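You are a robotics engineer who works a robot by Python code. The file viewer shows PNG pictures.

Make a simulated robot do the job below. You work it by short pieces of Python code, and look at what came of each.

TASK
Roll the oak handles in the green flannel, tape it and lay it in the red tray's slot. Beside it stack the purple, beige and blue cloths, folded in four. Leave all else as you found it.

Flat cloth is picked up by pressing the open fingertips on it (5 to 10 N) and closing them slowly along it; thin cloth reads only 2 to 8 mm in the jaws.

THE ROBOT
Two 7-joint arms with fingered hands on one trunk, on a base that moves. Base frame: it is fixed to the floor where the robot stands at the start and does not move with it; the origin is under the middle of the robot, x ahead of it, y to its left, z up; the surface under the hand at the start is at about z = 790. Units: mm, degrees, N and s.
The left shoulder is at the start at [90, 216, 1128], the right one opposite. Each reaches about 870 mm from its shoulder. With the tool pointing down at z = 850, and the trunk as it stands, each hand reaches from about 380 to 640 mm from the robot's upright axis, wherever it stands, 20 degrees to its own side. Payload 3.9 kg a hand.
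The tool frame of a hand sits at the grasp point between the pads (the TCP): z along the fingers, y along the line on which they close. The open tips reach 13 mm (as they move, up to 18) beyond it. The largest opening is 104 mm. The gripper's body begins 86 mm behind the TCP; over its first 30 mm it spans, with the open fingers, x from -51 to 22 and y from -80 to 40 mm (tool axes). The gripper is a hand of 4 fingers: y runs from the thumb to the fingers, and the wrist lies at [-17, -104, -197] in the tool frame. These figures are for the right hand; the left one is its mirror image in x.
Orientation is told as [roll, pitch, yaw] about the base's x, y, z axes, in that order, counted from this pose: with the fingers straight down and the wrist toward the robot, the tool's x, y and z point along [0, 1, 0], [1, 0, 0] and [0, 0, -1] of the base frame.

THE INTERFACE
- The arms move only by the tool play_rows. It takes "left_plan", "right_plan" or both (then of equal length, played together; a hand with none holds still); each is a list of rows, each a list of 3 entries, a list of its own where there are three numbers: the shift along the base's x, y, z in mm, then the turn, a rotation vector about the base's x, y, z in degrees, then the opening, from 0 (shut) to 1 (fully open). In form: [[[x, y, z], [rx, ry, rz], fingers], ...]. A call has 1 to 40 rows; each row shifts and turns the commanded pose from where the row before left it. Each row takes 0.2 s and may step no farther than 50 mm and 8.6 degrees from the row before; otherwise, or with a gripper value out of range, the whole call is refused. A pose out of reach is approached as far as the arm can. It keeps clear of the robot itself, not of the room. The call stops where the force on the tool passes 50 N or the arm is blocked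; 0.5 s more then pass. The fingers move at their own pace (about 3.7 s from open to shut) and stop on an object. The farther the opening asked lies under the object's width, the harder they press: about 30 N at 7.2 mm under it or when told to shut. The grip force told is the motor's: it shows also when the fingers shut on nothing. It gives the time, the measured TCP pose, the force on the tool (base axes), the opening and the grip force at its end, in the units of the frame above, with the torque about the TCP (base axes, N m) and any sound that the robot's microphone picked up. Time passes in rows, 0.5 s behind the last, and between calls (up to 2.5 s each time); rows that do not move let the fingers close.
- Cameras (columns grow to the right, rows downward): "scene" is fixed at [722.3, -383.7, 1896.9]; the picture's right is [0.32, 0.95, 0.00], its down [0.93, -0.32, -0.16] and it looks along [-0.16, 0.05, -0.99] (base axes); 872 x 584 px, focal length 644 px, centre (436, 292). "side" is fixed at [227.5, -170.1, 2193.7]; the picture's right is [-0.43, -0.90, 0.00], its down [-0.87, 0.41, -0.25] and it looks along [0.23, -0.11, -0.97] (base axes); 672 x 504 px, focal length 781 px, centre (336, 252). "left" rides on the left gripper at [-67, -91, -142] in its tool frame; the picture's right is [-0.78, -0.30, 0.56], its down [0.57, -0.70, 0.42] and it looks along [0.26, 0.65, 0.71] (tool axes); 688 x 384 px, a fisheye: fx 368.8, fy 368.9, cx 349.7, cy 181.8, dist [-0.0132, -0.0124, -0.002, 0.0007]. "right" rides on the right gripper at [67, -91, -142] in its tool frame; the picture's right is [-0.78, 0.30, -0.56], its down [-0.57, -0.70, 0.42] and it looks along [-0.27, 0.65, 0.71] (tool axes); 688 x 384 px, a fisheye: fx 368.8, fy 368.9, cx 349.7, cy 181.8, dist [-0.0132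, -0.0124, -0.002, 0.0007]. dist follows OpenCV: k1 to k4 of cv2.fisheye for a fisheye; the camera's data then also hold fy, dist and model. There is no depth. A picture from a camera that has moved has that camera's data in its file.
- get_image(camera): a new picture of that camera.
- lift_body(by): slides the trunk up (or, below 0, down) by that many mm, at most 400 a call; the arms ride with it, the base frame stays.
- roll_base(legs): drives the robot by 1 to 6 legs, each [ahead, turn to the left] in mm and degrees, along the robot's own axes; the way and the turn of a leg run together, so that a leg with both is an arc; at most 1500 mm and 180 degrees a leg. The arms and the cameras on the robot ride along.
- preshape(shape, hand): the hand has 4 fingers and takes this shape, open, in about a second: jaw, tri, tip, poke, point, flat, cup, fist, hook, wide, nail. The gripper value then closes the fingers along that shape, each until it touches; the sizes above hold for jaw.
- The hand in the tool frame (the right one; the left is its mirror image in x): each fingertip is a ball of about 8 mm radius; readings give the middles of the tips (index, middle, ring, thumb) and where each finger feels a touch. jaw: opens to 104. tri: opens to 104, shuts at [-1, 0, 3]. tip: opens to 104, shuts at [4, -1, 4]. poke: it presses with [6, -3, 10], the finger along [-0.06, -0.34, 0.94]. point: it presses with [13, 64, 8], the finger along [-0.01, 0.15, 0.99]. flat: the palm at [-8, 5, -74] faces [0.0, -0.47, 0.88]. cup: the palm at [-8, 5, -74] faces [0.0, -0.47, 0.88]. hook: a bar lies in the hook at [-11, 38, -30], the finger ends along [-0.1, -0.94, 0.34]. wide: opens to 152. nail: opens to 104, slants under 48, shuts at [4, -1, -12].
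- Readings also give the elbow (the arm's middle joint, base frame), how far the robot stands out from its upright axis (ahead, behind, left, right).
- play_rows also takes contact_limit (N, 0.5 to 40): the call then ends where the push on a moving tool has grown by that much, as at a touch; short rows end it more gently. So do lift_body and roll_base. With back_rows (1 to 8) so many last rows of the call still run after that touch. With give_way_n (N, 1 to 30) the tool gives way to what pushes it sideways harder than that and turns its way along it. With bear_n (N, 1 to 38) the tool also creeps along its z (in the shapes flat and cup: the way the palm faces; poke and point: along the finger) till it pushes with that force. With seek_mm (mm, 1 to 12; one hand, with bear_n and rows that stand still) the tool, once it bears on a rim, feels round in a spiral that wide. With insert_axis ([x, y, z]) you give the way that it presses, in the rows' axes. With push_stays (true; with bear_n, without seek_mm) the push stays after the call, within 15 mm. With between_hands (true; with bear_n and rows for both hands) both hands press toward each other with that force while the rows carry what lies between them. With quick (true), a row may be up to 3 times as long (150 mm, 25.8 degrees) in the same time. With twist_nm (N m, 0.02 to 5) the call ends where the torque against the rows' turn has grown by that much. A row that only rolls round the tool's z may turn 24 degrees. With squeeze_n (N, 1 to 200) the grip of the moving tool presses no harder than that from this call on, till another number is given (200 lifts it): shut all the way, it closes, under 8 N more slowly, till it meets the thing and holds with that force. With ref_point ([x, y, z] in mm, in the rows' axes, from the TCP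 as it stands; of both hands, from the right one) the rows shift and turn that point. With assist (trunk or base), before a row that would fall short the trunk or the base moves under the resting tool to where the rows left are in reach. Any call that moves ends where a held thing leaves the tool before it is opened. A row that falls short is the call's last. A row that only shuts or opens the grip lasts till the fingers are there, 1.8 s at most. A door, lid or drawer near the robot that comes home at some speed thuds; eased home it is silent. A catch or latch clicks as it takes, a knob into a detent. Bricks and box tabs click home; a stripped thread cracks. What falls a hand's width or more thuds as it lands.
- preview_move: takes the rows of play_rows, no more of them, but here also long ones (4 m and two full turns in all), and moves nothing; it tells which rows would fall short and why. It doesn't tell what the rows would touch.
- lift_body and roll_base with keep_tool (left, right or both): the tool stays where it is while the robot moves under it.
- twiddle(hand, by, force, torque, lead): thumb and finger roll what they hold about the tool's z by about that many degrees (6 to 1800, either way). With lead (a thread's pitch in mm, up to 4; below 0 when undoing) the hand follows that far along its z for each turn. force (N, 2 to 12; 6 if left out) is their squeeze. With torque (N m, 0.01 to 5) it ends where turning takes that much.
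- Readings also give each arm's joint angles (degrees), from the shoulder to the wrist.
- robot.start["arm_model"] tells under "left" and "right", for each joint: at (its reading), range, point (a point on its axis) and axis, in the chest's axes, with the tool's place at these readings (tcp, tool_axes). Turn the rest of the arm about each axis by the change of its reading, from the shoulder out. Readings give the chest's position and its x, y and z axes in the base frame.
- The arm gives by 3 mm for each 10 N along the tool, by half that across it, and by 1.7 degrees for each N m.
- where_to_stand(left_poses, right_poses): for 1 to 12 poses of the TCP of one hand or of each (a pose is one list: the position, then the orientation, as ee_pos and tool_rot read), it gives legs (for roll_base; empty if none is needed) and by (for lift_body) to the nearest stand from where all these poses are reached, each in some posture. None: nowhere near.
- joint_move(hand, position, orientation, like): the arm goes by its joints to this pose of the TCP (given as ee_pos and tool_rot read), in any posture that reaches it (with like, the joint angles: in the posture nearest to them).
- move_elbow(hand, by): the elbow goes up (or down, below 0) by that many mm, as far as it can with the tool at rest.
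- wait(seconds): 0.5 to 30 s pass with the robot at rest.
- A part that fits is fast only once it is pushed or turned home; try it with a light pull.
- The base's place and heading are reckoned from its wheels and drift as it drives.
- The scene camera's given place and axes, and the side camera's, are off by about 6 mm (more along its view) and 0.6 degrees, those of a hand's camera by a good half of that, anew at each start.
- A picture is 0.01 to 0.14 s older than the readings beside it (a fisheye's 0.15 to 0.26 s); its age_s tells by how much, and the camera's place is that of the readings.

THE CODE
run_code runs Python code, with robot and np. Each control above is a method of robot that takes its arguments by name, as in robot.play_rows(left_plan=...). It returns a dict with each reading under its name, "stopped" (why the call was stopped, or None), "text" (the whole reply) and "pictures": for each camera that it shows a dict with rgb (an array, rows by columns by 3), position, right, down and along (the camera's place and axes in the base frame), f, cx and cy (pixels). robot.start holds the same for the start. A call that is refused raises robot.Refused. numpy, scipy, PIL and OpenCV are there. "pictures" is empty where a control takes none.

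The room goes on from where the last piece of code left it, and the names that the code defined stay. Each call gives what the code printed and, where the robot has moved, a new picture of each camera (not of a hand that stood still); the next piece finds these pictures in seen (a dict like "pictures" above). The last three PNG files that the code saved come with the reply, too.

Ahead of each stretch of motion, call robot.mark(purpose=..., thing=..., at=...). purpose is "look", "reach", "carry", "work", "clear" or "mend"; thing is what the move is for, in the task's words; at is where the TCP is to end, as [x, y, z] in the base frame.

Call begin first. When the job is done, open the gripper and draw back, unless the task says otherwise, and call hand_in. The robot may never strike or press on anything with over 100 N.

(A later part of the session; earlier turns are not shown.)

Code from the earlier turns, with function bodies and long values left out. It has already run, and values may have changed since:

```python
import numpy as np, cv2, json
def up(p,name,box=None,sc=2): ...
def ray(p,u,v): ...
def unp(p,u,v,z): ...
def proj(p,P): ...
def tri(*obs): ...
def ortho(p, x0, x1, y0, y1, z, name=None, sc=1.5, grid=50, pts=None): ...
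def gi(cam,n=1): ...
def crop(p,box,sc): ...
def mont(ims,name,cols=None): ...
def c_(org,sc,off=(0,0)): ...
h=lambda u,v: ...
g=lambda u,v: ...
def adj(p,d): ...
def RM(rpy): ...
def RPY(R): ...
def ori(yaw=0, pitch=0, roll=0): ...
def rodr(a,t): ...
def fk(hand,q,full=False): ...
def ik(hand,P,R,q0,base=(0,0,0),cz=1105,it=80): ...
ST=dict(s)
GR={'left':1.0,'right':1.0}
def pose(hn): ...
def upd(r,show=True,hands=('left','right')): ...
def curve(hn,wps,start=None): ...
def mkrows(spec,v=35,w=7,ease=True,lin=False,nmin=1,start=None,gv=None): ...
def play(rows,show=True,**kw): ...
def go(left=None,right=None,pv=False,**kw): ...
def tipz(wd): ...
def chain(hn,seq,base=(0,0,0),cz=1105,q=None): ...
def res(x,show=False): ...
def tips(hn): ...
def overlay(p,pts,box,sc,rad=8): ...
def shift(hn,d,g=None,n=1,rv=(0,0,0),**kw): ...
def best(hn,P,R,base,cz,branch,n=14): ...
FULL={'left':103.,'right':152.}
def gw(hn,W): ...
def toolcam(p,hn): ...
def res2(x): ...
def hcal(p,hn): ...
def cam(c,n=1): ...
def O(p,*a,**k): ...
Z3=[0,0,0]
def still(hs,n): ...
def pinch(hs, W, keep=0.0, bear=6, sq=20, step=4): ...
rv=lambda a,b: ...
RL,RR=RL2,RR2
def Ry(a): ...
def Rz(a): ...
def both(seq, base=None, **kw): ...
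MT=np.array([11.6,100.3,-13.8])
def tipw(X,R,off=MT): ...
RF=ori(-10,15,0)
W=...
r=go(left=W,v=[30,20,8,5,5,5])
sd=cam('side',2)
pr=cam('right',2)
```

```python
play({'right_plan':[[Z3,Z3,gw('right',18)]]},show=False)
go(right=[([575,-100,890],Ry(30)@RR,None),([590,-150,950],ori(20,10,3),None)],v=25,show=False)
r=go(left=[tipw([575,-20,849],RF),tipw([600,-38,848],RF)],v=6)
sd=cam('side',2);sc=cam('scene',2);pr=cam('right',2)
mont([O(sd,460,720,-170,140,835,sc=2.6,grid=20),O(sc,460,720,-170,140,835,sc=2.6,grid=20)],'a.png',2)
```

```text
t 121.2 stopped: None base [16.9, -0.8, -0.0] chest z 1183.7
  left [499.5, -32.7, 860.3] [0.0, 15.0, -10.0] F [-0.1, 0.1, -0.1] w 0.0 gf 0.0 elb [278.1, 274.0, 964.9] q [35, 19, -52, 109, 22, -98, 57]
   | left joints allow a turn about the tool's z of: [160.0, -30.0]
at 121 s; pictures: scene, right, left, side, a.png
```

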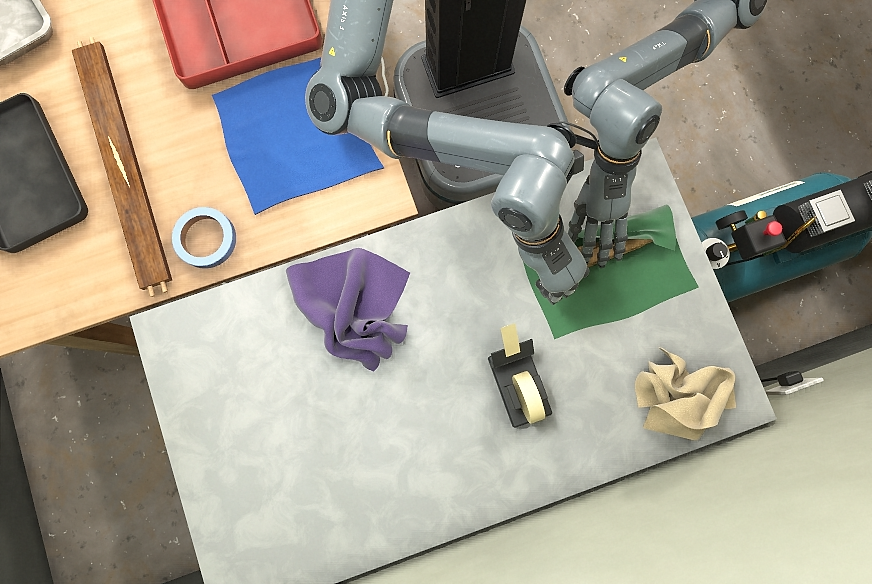

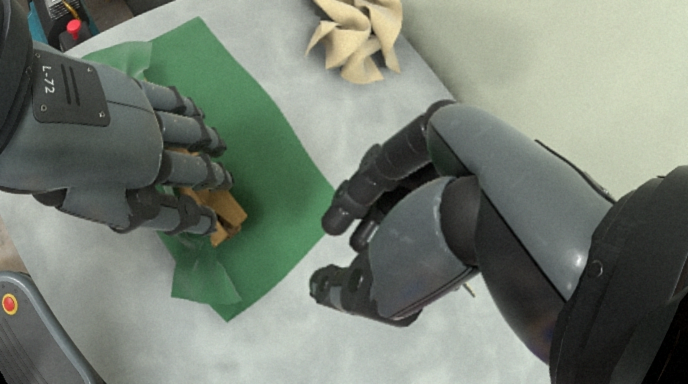

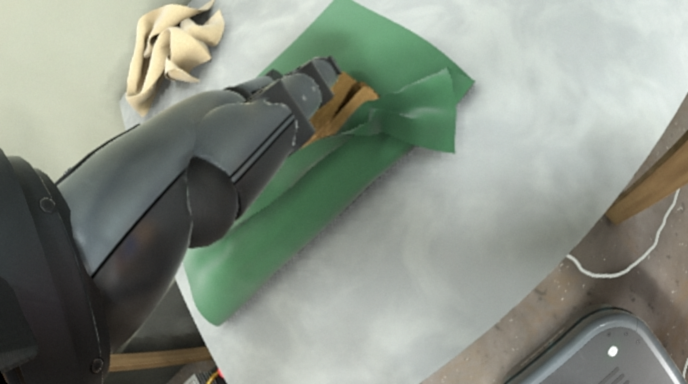

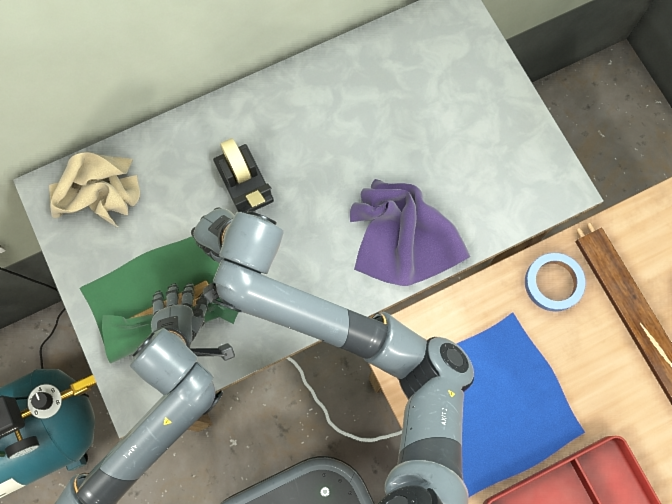

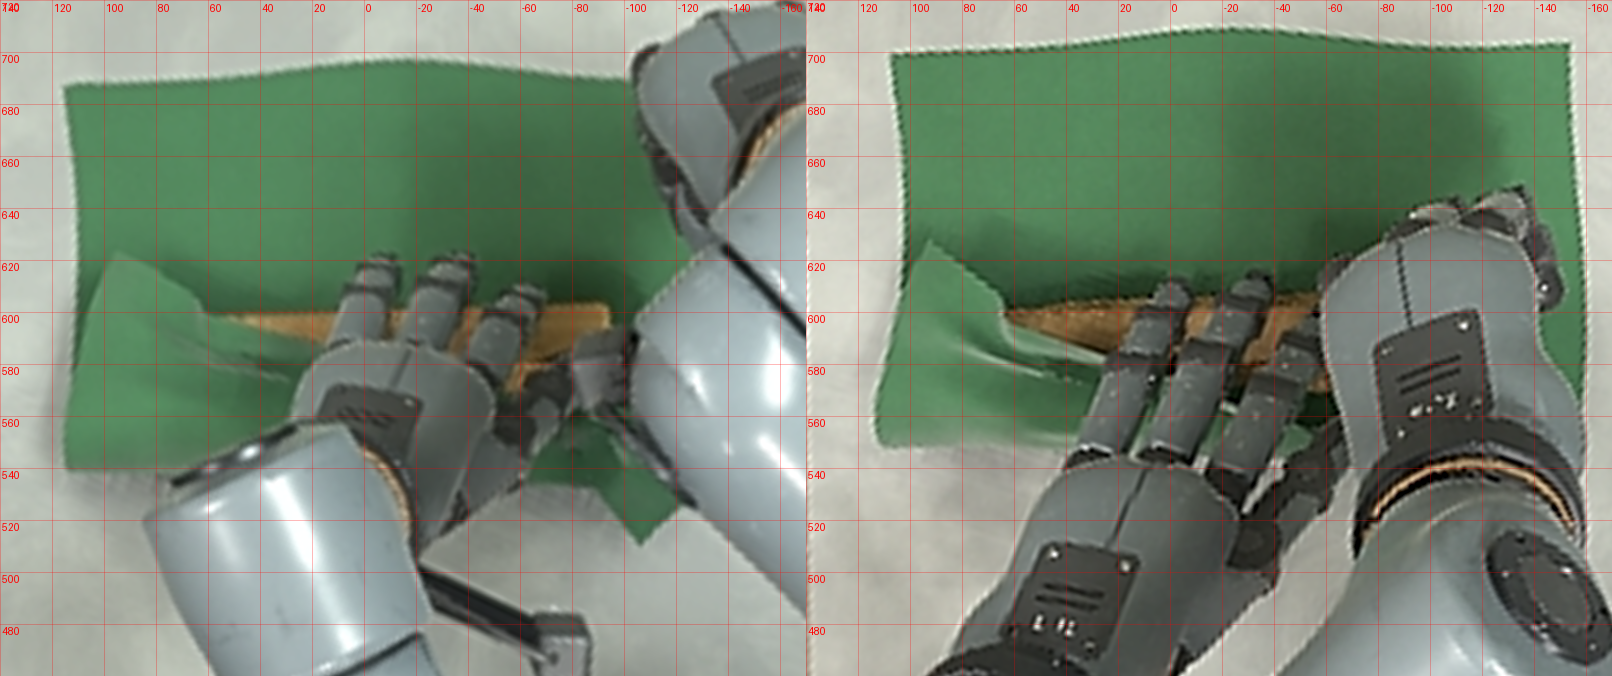

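```python
pl=cam('left',3);pr=cam('right',3)
mont([crop(pl,(170,30,500,340),3.2),crop(pr,(60,10,300,340),3)],'a.png',2)
print(ST['left_fingertips'],tips('left').round())
```

```text
[[-17.2, 94.3, -23.8], [11.2, 104.9, -19.6], [39.2, 97.2, -24.0], [-40.8, 56.3, -46.9]] [[592. -67. 859.]
 [606. -40. 852.]
 [605. -11. 858.]
 [558. -84. 891.]]
at 121 s; pictures: a.png
```

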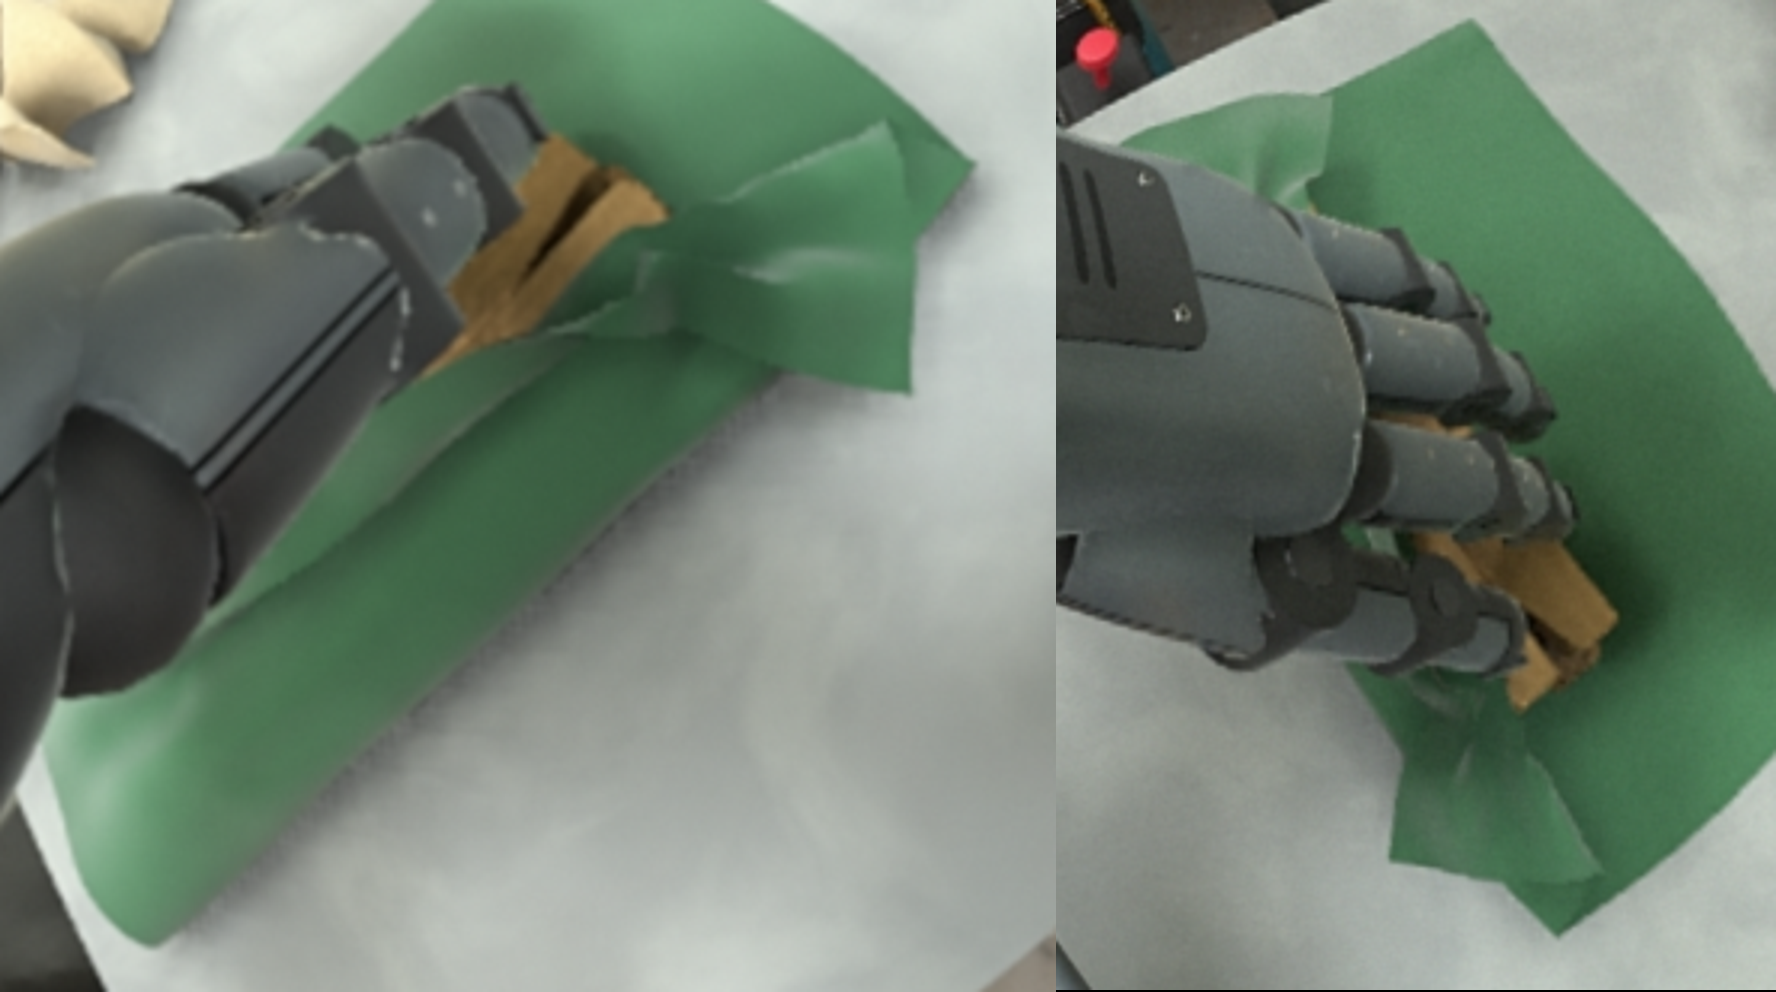

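```python
a=c_((170,30),3.2);b=c_((60,10),3,(1056,0))
sd=cam('side',3);sc=cam('scene',3)
print('C',tri((pl,*a(912,393)),(pr,*b(1391,858))))
print('B',tri((pl,*a(886,122)),(pr,*b(1602,877))))
print('A',tri((pl,*a(680,332)),(pr,*b(1400,750))))
print('left corner',tri((pr,*b(1333,97)),(sd,*proj(sd,[622,96,835])),(sc,*proj(sc,[628,93,835]))))
print('far corner R',tri((pl,*a(975,163)),(pr,*b(1560,935))))
mont([crop(sd,(70,220,280,420),4),crop(sc,(520,170,720,350),4)],'a.png')
```

```text
C (array([ 518.3, -108.4,  791.5]), [1.3, 1.3])
B (array([ 561.6, -148.7,  800.5]), [2.4, 2.4])
A (array([535.5, -88. , 844.5]), [4.6, 4.6])
left corner (array([628.4,  98.2, 818.5]), [4.4, 1.9, 2.7])
far corner R (array([ 541.6, -154.1,  796.5]), [1.9, 1.9])
at 121 s; pictures: a.png
```

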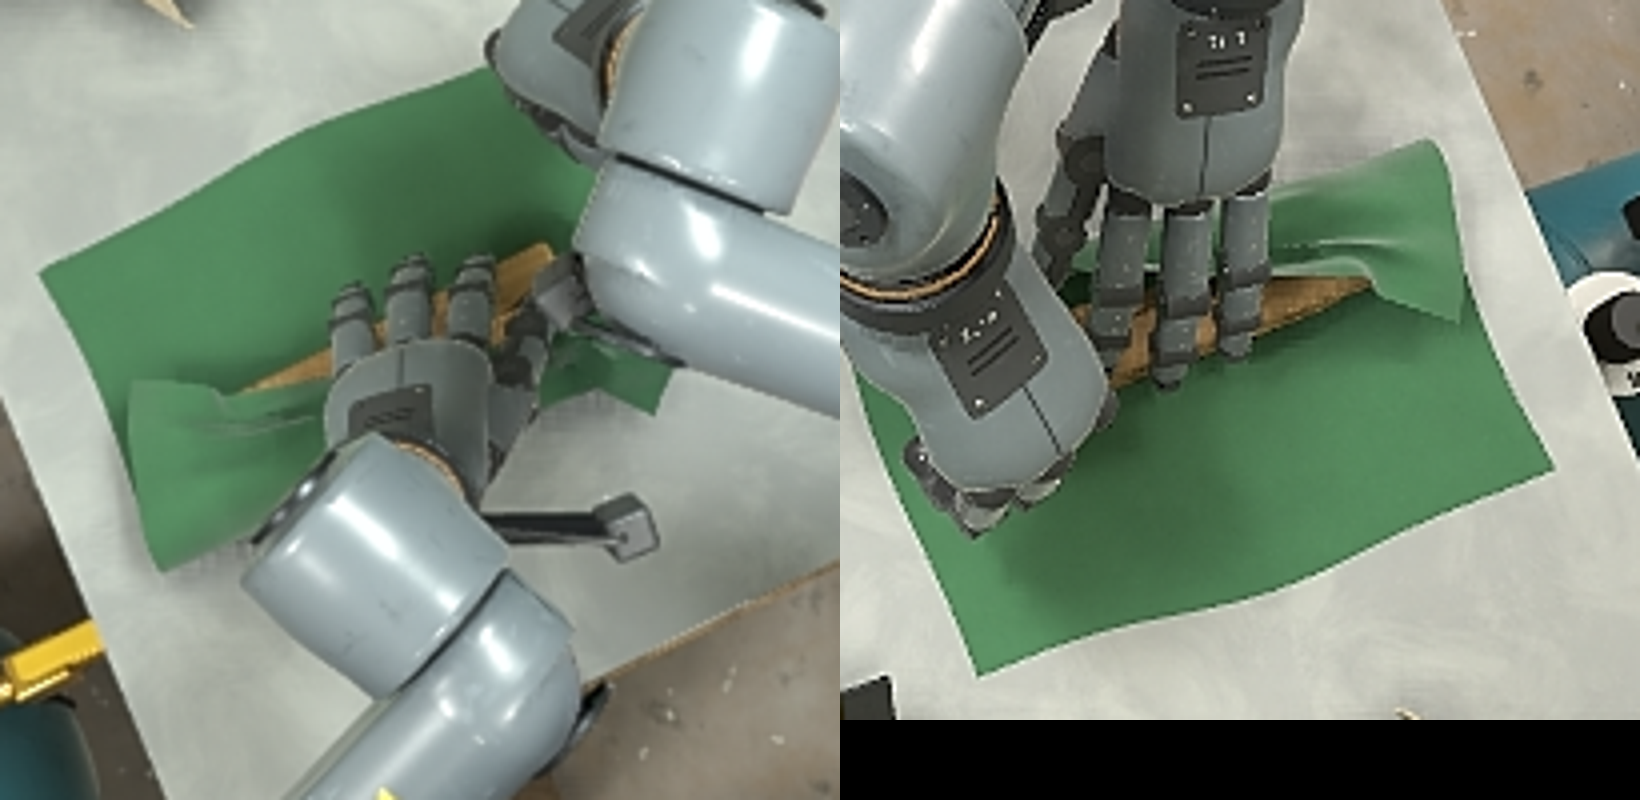

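```python
OFFL=np.array([7,-5,4.5]);OFFS=np.array([-2.5,-6,4.])
def sh(p,d): q=dict(p);q['position']=np.array(p['position'])+d;return q
plr=sh(pl,OFFL);sdr=sh(sd,OFFS);scr=sh(sc,OFFS);k=c_((70,220),4);m=c_((520,170),4,(840,0))
print('C',tri((plr,*a(912,393)),(pr,*b(1391,858))),tri((plr,*a(912,393)),(pr,*b(1391,858)),(sdr,*k(655,415))))
print('B',tri((plr,*a(886,122)),(pr,*b(1602,877))))
print('left corner',tri((pr,*b(1333,97)),(sdr,*k(132,381)),(scr,*m(1458,322))))
print('fold corner R',tri((plr,*a(975,163)),(pr,*b(1560,935))))
print('far corner L',tri((pr,*b(1472,20)),(sdr,*k(40,272)),(scr,*m(1555,468))))
print('bar end',tri((plr,*a(667,213)),(pr,*b(1521,710))))
print(plr['position'],pr['position'])
```

```text
C (array([ 517.3, -110.3,  817.9]), [0.1, 0.1]) (array([ 516. , -110.7,  815.9]), [2.0, 1.5, 3.4])
B (array([ 557.4, -147.3,  824.6]), [1.1, 1.1])
left corner (array([625.1,  90.2, 828.1]), [3.3, 1.6, 1.8])
fold corner R (array([ 538.8, -152.1,  821.7]), [0.7, 0.7])
far corner L (array([696.5, 114.4, 806.3]), [3.8, 1.5, 2.4])
bar end (array([ 564.7, -102.6,  845.6]), [0.4, 0.4])
[ 439.64200958  -93.87644514 1022.2560849 ] [ 511.09561515 -116.21656824 1111.48326841]
at 121 s; pictures: none, as the robot has not moved
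```

```python
robot.mark(purpose='mend',thing='green flannel near right corner',at=[522,-112,819])
go(left=[tipw([600,-25,900],RF),tipw([620,110,960],ori(-15,5,0))],v=30,show=False)
r=upd(robot.preshape(shape='tip',hand='right'),hands=['right']);GR['right']=1.0;FULL['right']=103.
print(r['right_fingertips'])
pr=cam('right',2);sc=cam('scene',2);crop(pr,(60,10,400,384),2.5).save('a.png')
```

```text
t 124.4 stopped: None base [16.9, -0.8, -0.0] chest z 1184.8
  right [590.3, -150.1, 949.6] [2.7, 10.0, 20.1] F [0.0, 0.4, 0.1] w 92.5 gf 0.1 elb [268.8, -365.1, 1002.1] q [32, 36, -24, 112, 43, -94, 26]
[[11.2, 56.8, 3.0], [-11.3, -2.5, -43.7], [-29.0, -6.9, -49.3], [-0.5, -59.4, 1.8]]
at 124 s; pictures: scene, right, left, side, a.png
```

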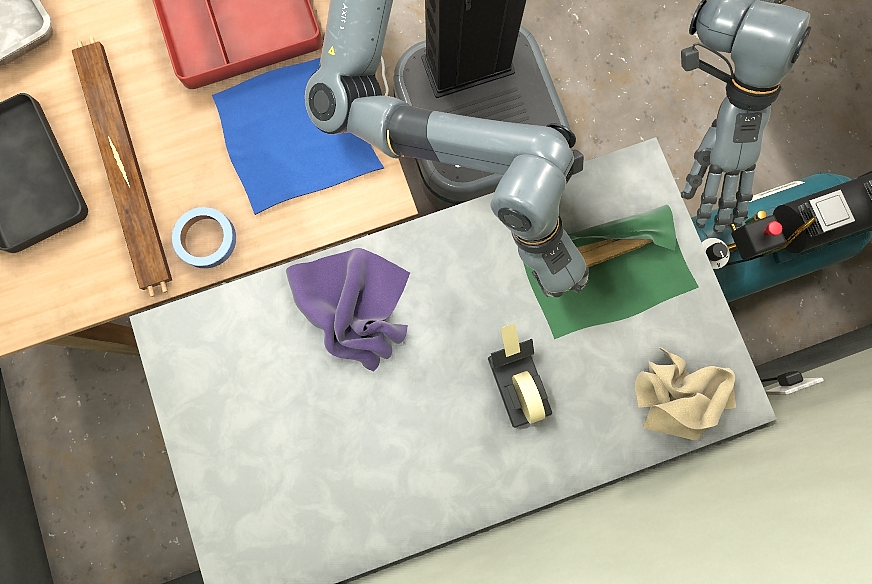

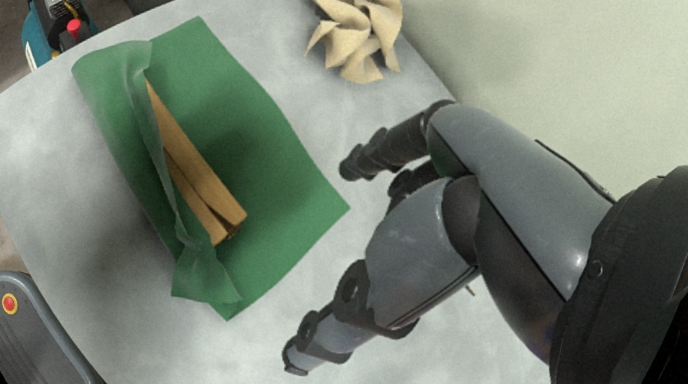

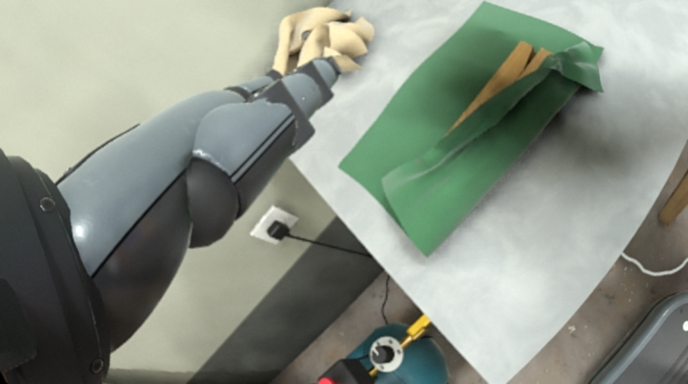

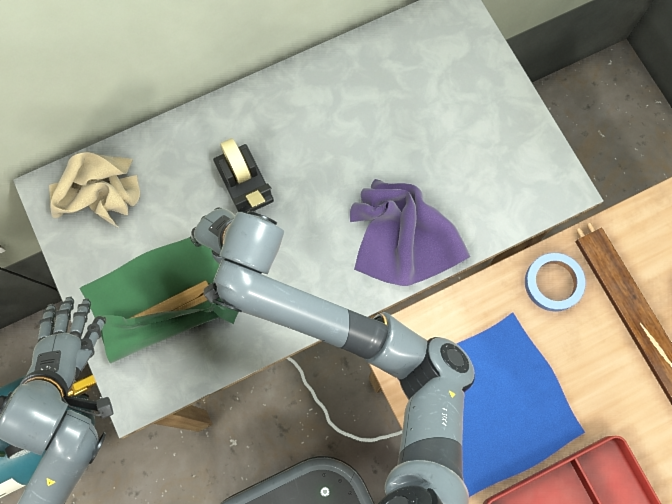

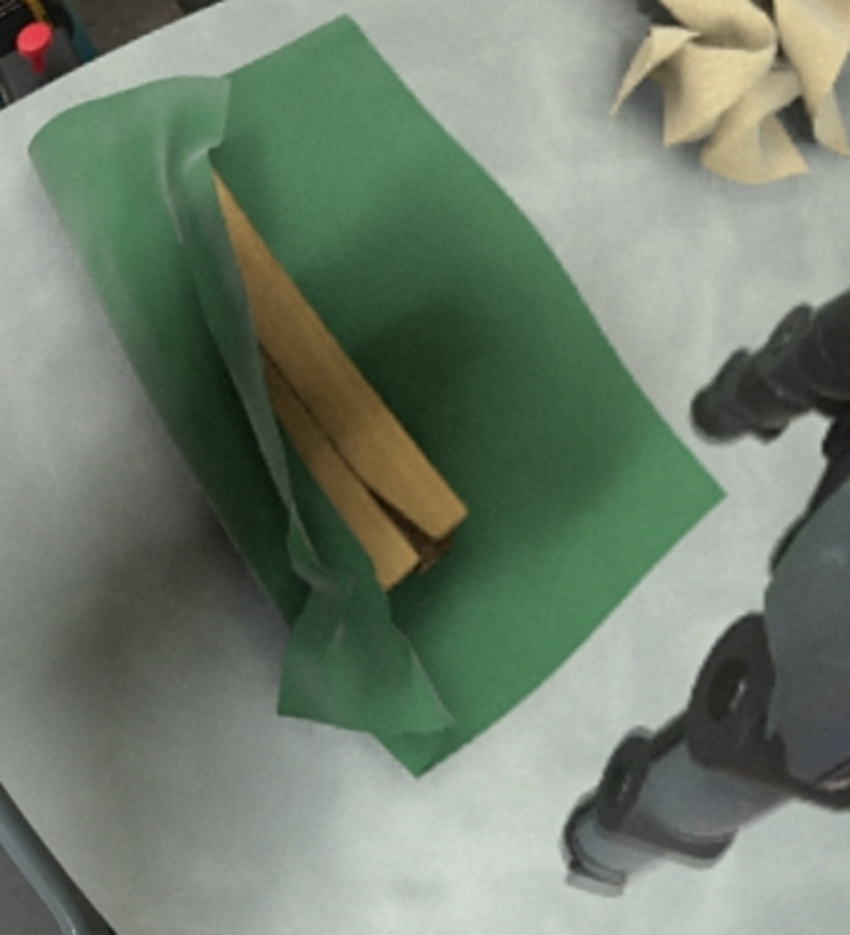

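```python
TP=np.array([4.,0,4.])
def tp(hn,X,R,W=None):
    off=TP*([-1,1,1] if hn=='left' else 1)
    return (np.array(X,float)-R@off,R,None if W is None else gw(hn,W))
R1=ori(75,0,-25)
W=[tp('right',[530,-125,900],ori(60,3,-15),45),tp('right',[521,-112,845],R1,40),tp('right',[526,-113,822],R1,40)]
chain('right',[(w[0],w[1]) for w in W]+[tp('right',[615,-135,845],ori(80,0,40))[:2]],base=(17,0,0),cz=1184)
r=go(right=W,v=[30,25,10],w=6);print(r['right_fingertips'])
pr=cam('right',2);pl=cam('left',2)
mont([crop(pr,(150,80,450,384),3),crop(pl,(460,0,688,180),4)],'a.png')
```

```text
[ 533. -126.  905.] [-15.   3.  60.] [ 25.  56. -38. 129.  47. -67.  -3.] 0.0 [ 218. -441. 1039.]
[ 523. -113.  850.] [-25.   0.  75.] [ 18.  57. -44. 128.  39. -50. -20.] 0.0 [ 186. -448. 1026.]
[ 528. -114.  827.] [-25.   0.  75.] [ 17.  55. -45. 124.  38. -48. -21.] 0.0 [ 185. -443. 1019.]
[ 621. -136.  845.] [40.  0. 80.] [  68.   17.  -29.   16.   91. -103.  -59.] 30.3 [ 385. -231. 1115.]
t 127.9 stopped: None base [16.9, -0.8, -0.0] chest z 1184.8
  right [528.1, -113.2, 827.1] [-24.8, 0.0, 75.0] F [0.1, 0.4, -0.2] w 39.1 gf 0.2 elb [165.9, -418.1, 982.9] q [12, 47, -38, 124, 38, -54, -29]
   | right joints allow a turn about the tool's z of: [80.0, -240.0]
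[[9.3, 27.8, 4.1], [-11.1, -2.9, -46.0], [-29.9, -6.7, -54.1], [0.1, -29.0, 2.4]]
at 128 s; pictures: scene, right, side, a.png
```

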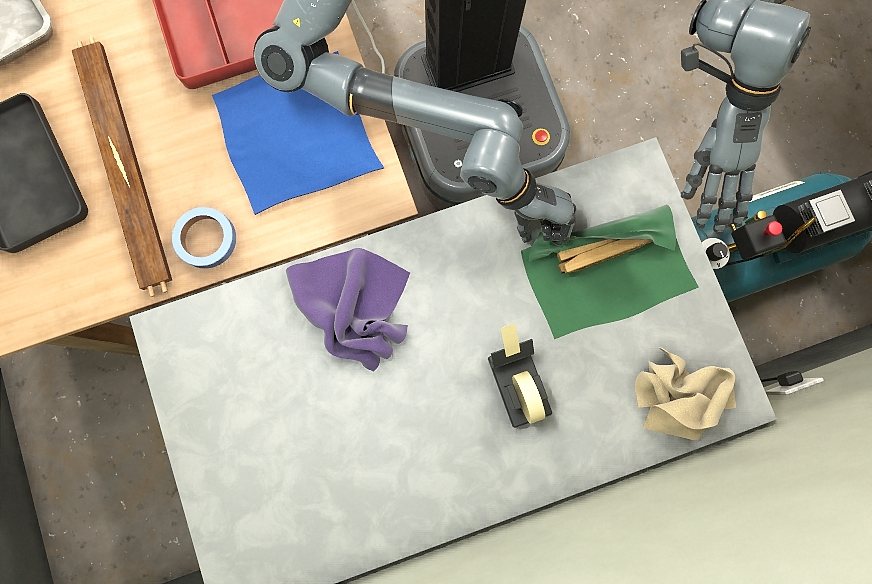

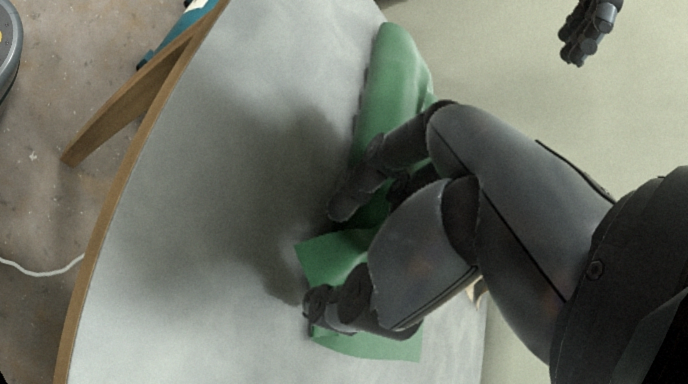

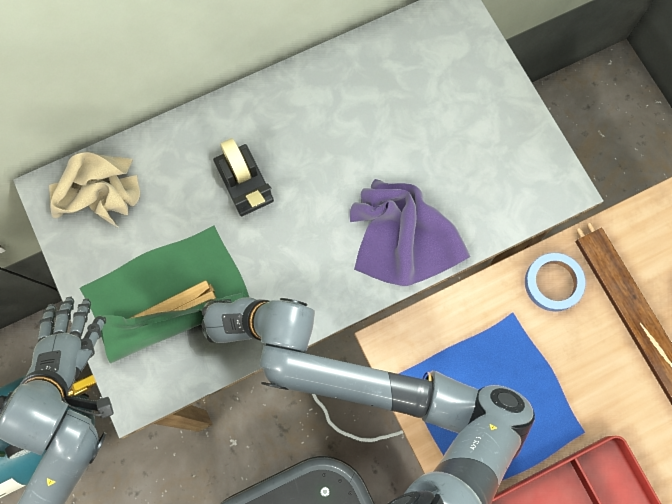

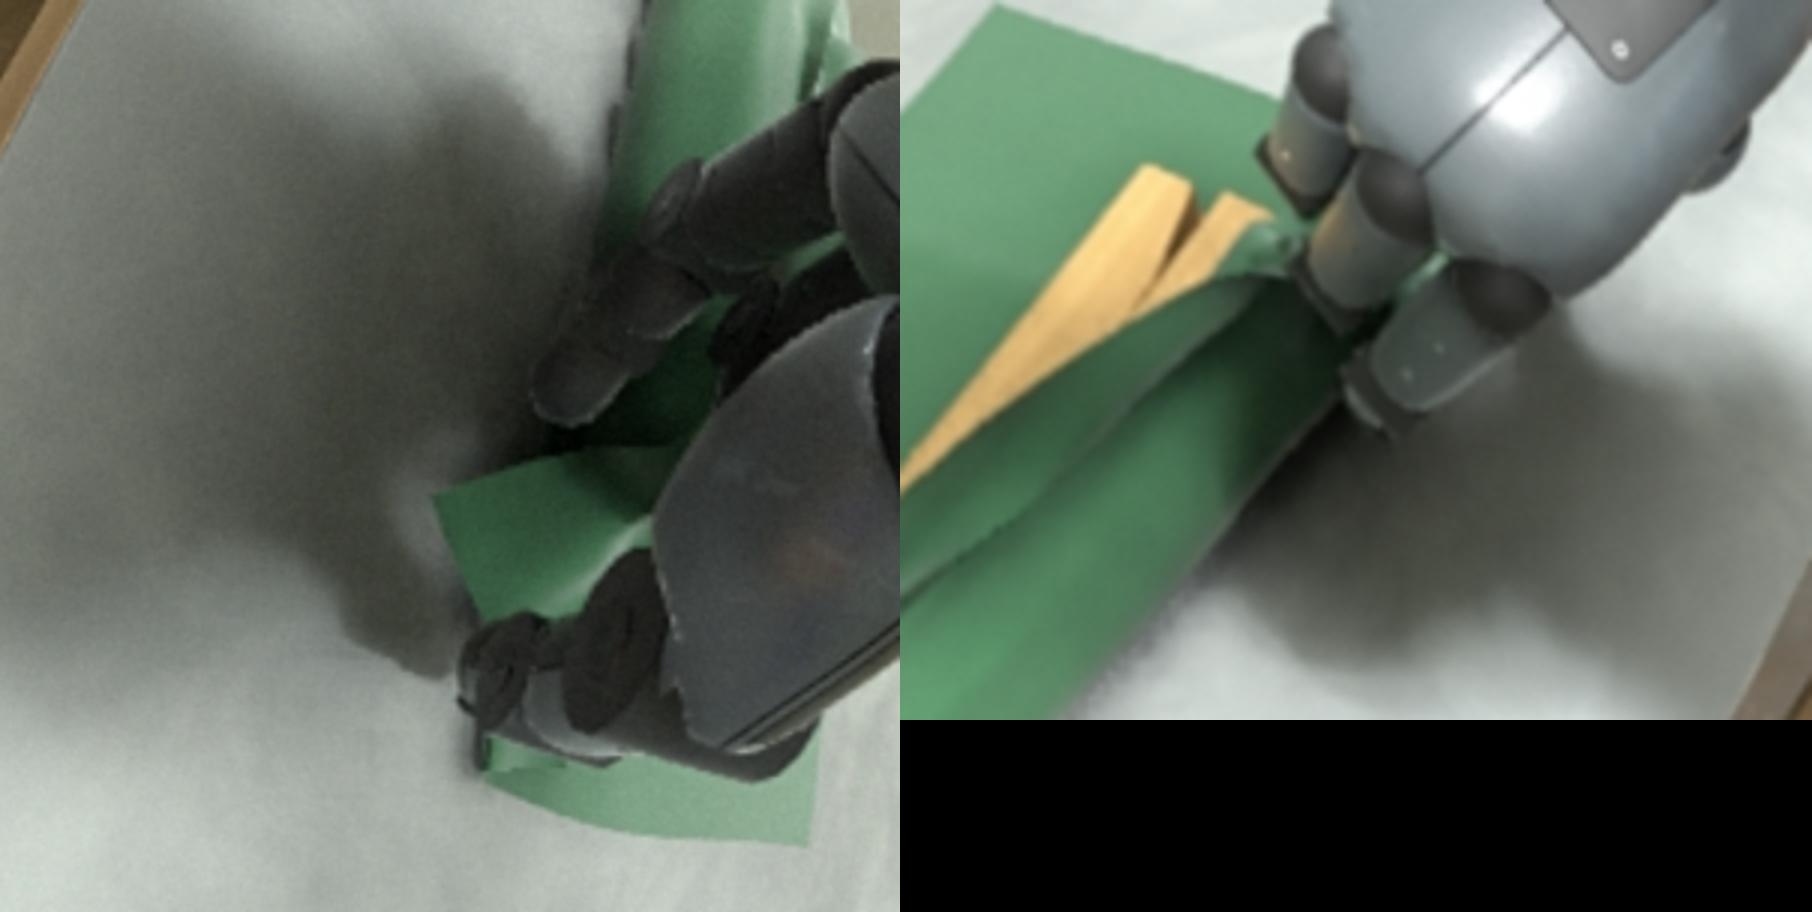

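```python
rows=[[[0,0,-1],Z3,gw('right',w_)] for w_ in(34,28)]+[[Z3,Z3,gw('right',w_)] for w_ in(23,18,13)]+[[Z3,Z3,0.0]]
r=play({'right_plan':rows},squeeze_n=12)
r=go(right=[tp('right',[526,-117,840],ori(75,0,-15)),tp('right',[542,-125,866],ori(75,0,0))],v=9,w=5)
pr=cam('right',2);pl=cam('left',2)
mont([crop(pr,(150,80,450,384),3),crop(pl,(420,0,688,220),3.5)],'a.png')
```

```text
t 131.9 stopped: None base [16.9, -0.8, -0.0] chest z 1184.8
  right [528.3, -113.2, 825.2] [-24.8, 0.0, 75.0] F [0.2, 0.5, -0.3] w 0.0 gf 11.7 elb [165.0, -418.1, 983.1] q [11, 47, -38, 124, 38, -54, -29]
   | left_mean force: [-0.35, -0.04, -0.26]
   | right_mean force: [0.13, 0.46, -0.2]
   | right joints allow a turn about the tool's z of: [70.0, -240.0]
t 134.0 stopped: None base [16.9, -0.8, -0.0] chest z 1184.8
  right [545.4, -125.8, 870.3] [-0.1, 0.0, 75.0] F [-0.1, 0.0, 0.0] w 0.0 gf 2.7 elb [236.1, -412.8, 1017.9] q [27, 47, -30, 111, 75, -72, -30]
   | right joints allow a turn about the tool's z of: [140.0, -160.0]
at 134 s; pictures: scene, right, side, a.png
```

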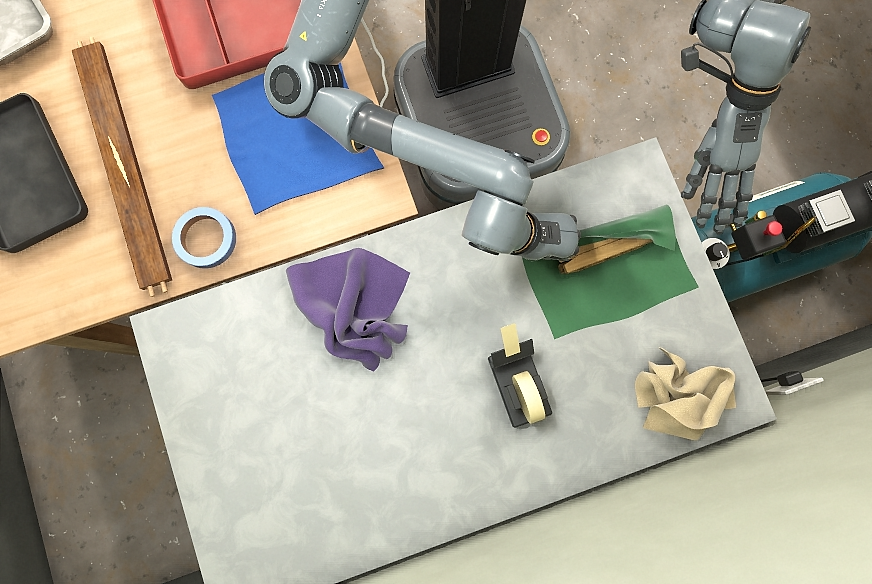

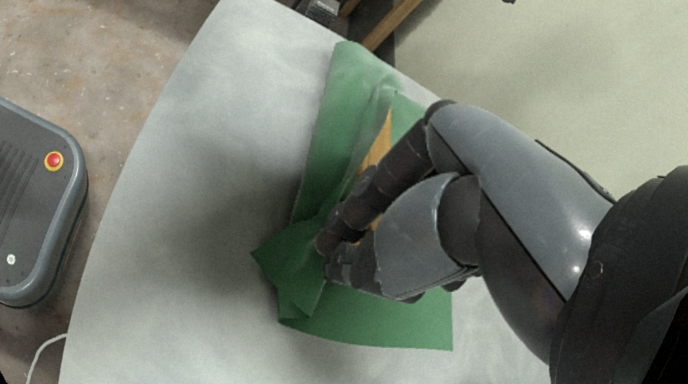

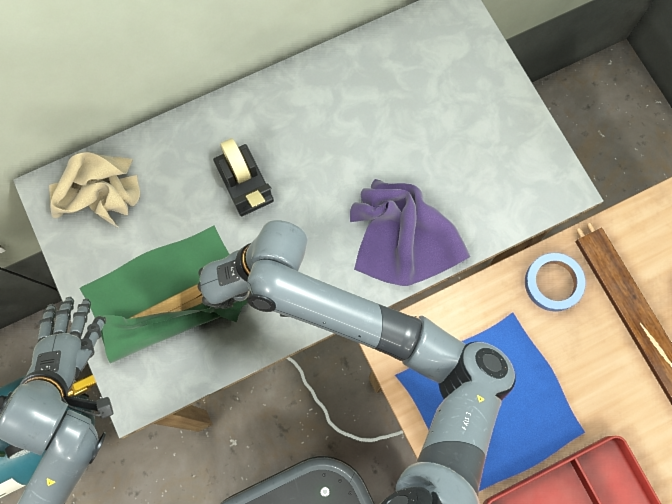

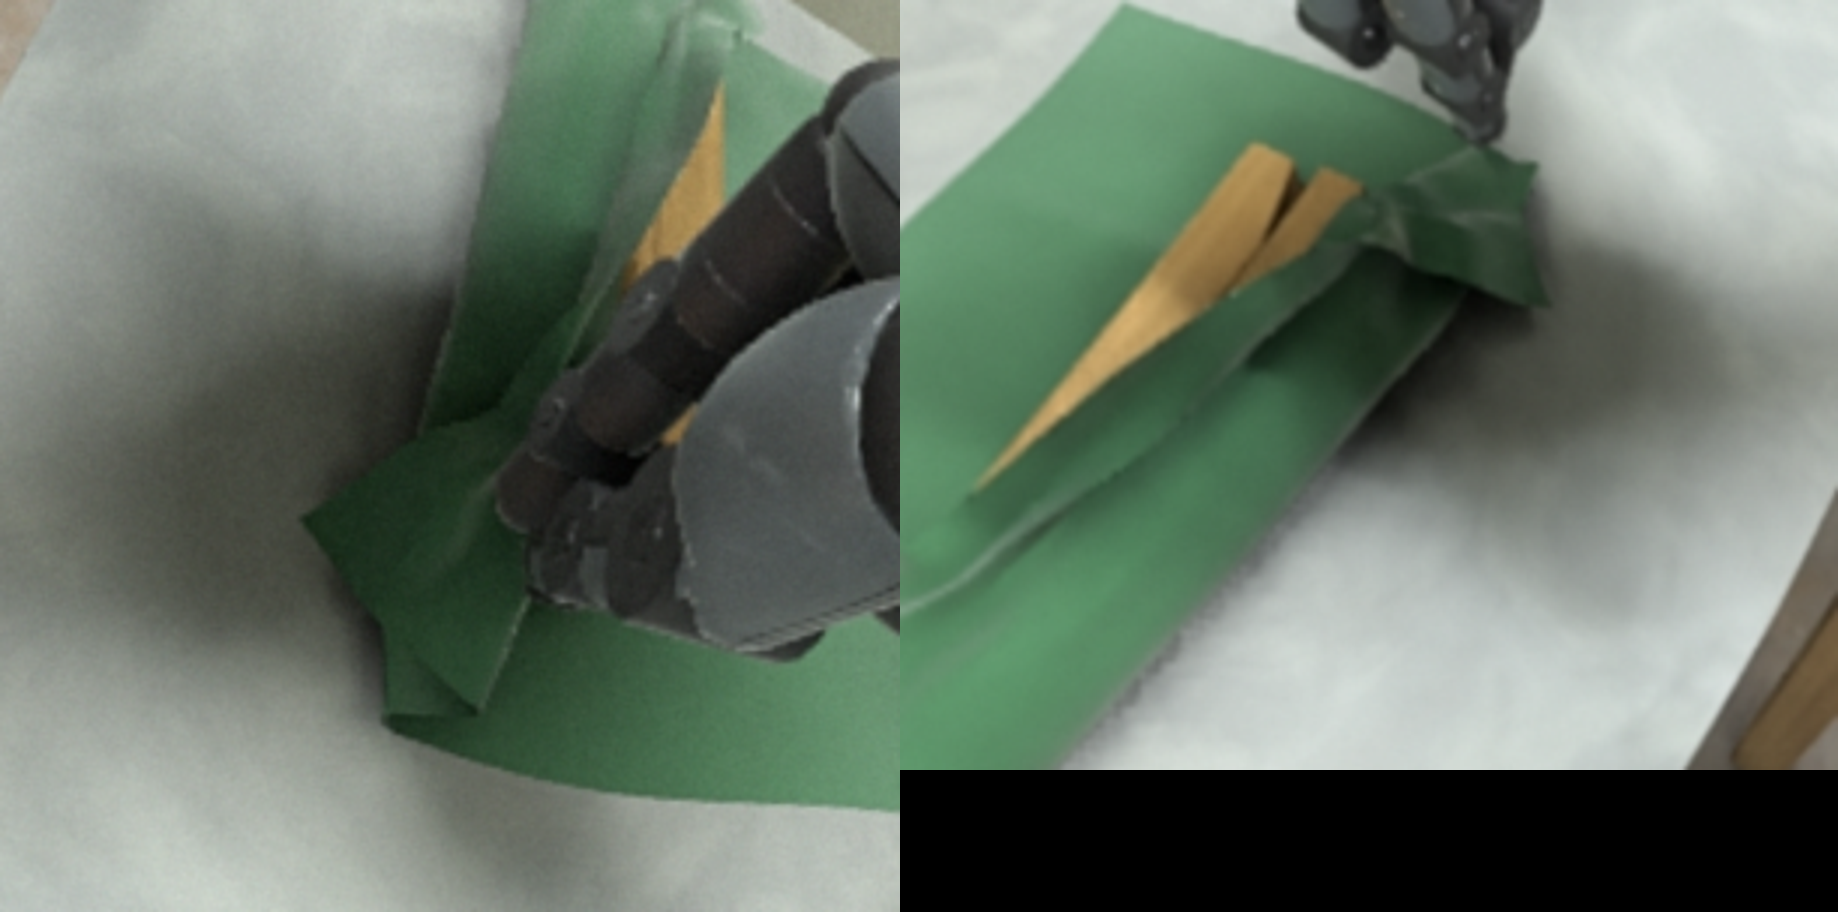

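```python
robot.mark(purpose='mend',thing='green flannel near right corner',at=[545,-103,855])
R2=ori(80,0,-38)
W=[tp('right',[503,-104,850],ori(78,0,-28)),tp('right',[503,-100,817],R2),tp('right',[530,-100,816.5],R2),tp('right',[539,-104,827],R2),tp('right',[543,-108,848],R2),tp('right',[556,-110,856],R2)]
r=go(right=W,v=[20,14,7,5,6,6],w=6)
pr=cam('right',2);pl=cam('left',2)
mont([crop(pr,(200,60,500,384),2.7),crop(pl,(420,0,688,220),3.5)],'a.png')
```

```text
t 138.9 stopped: None base [16.9, -0.8, -0.0] chest z 1184.8
  right [557.2, -110.2, 861.6] [-37.7, 0.1, 79.9] F [-0.1, 0.4, -0.7] w 0.0 gf 6.0 elb [173.0, -426.1, 994.0] q [14, 49, -40, 125, 31, -48, -33]
   | right joints allow a turn about the tool's z of: [60.0, -240.0]
at 139 s; pictures: scene, right, side, a.png
```

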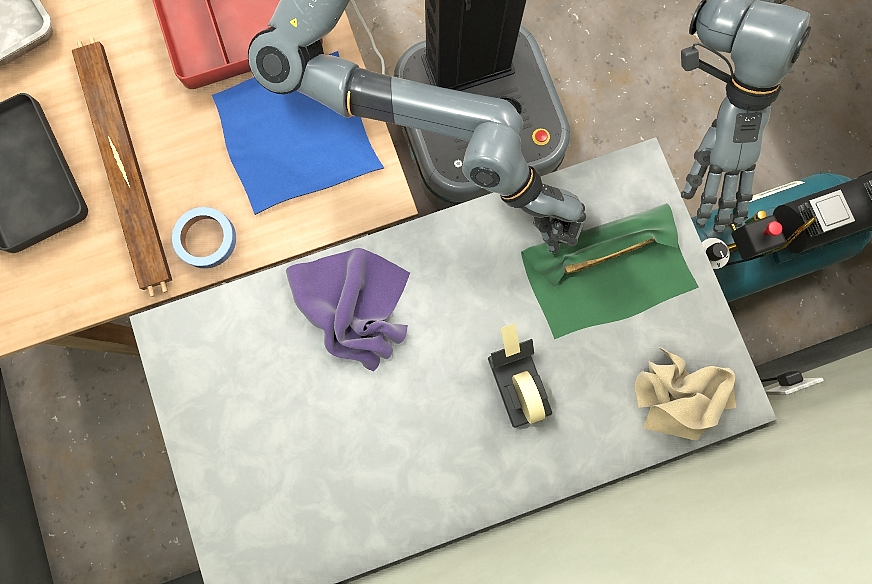

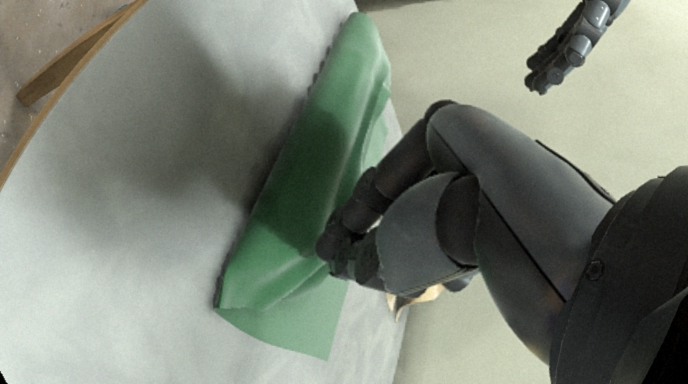

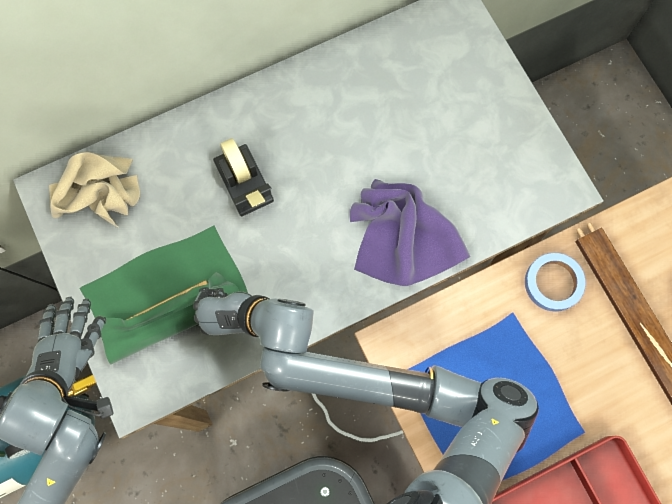

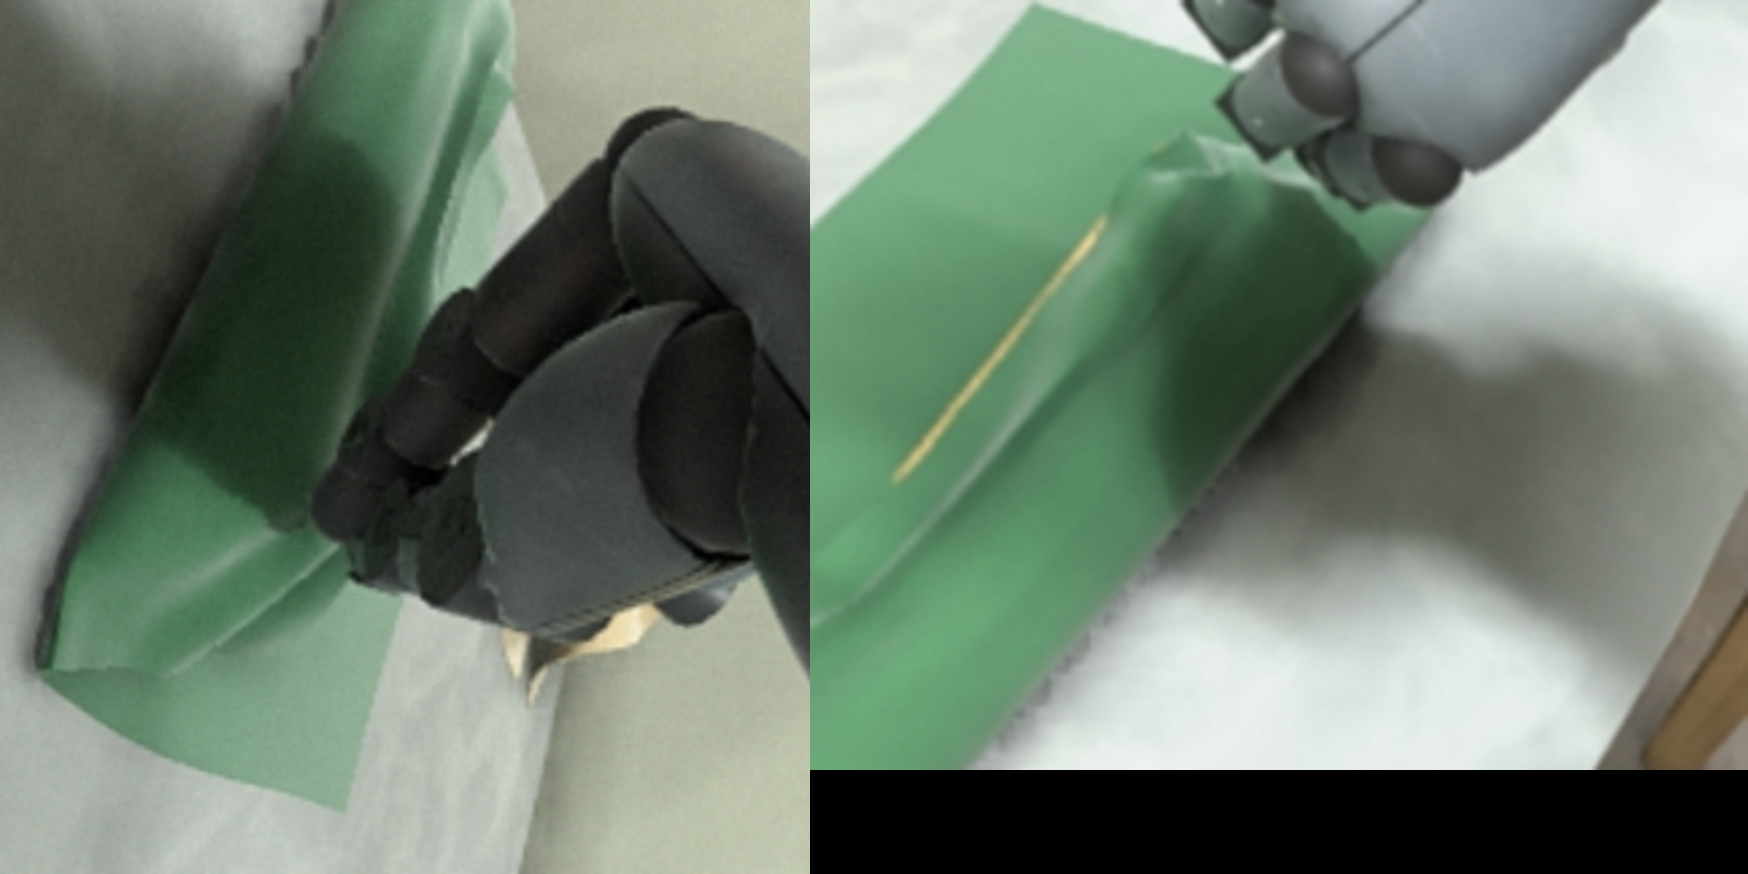

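```python
sd=sh(cam('side',3),OFFS);sc=sh(cam('scene',3),OFFS)
mont([O(sd,500,720,-180,130,838,sc=2.8,grid=20),O(sc,500,720,-180,130,838,sc=2.8,grid=20)],'a.png',2)
```

```text
at 139 s; pictures: a.png
```

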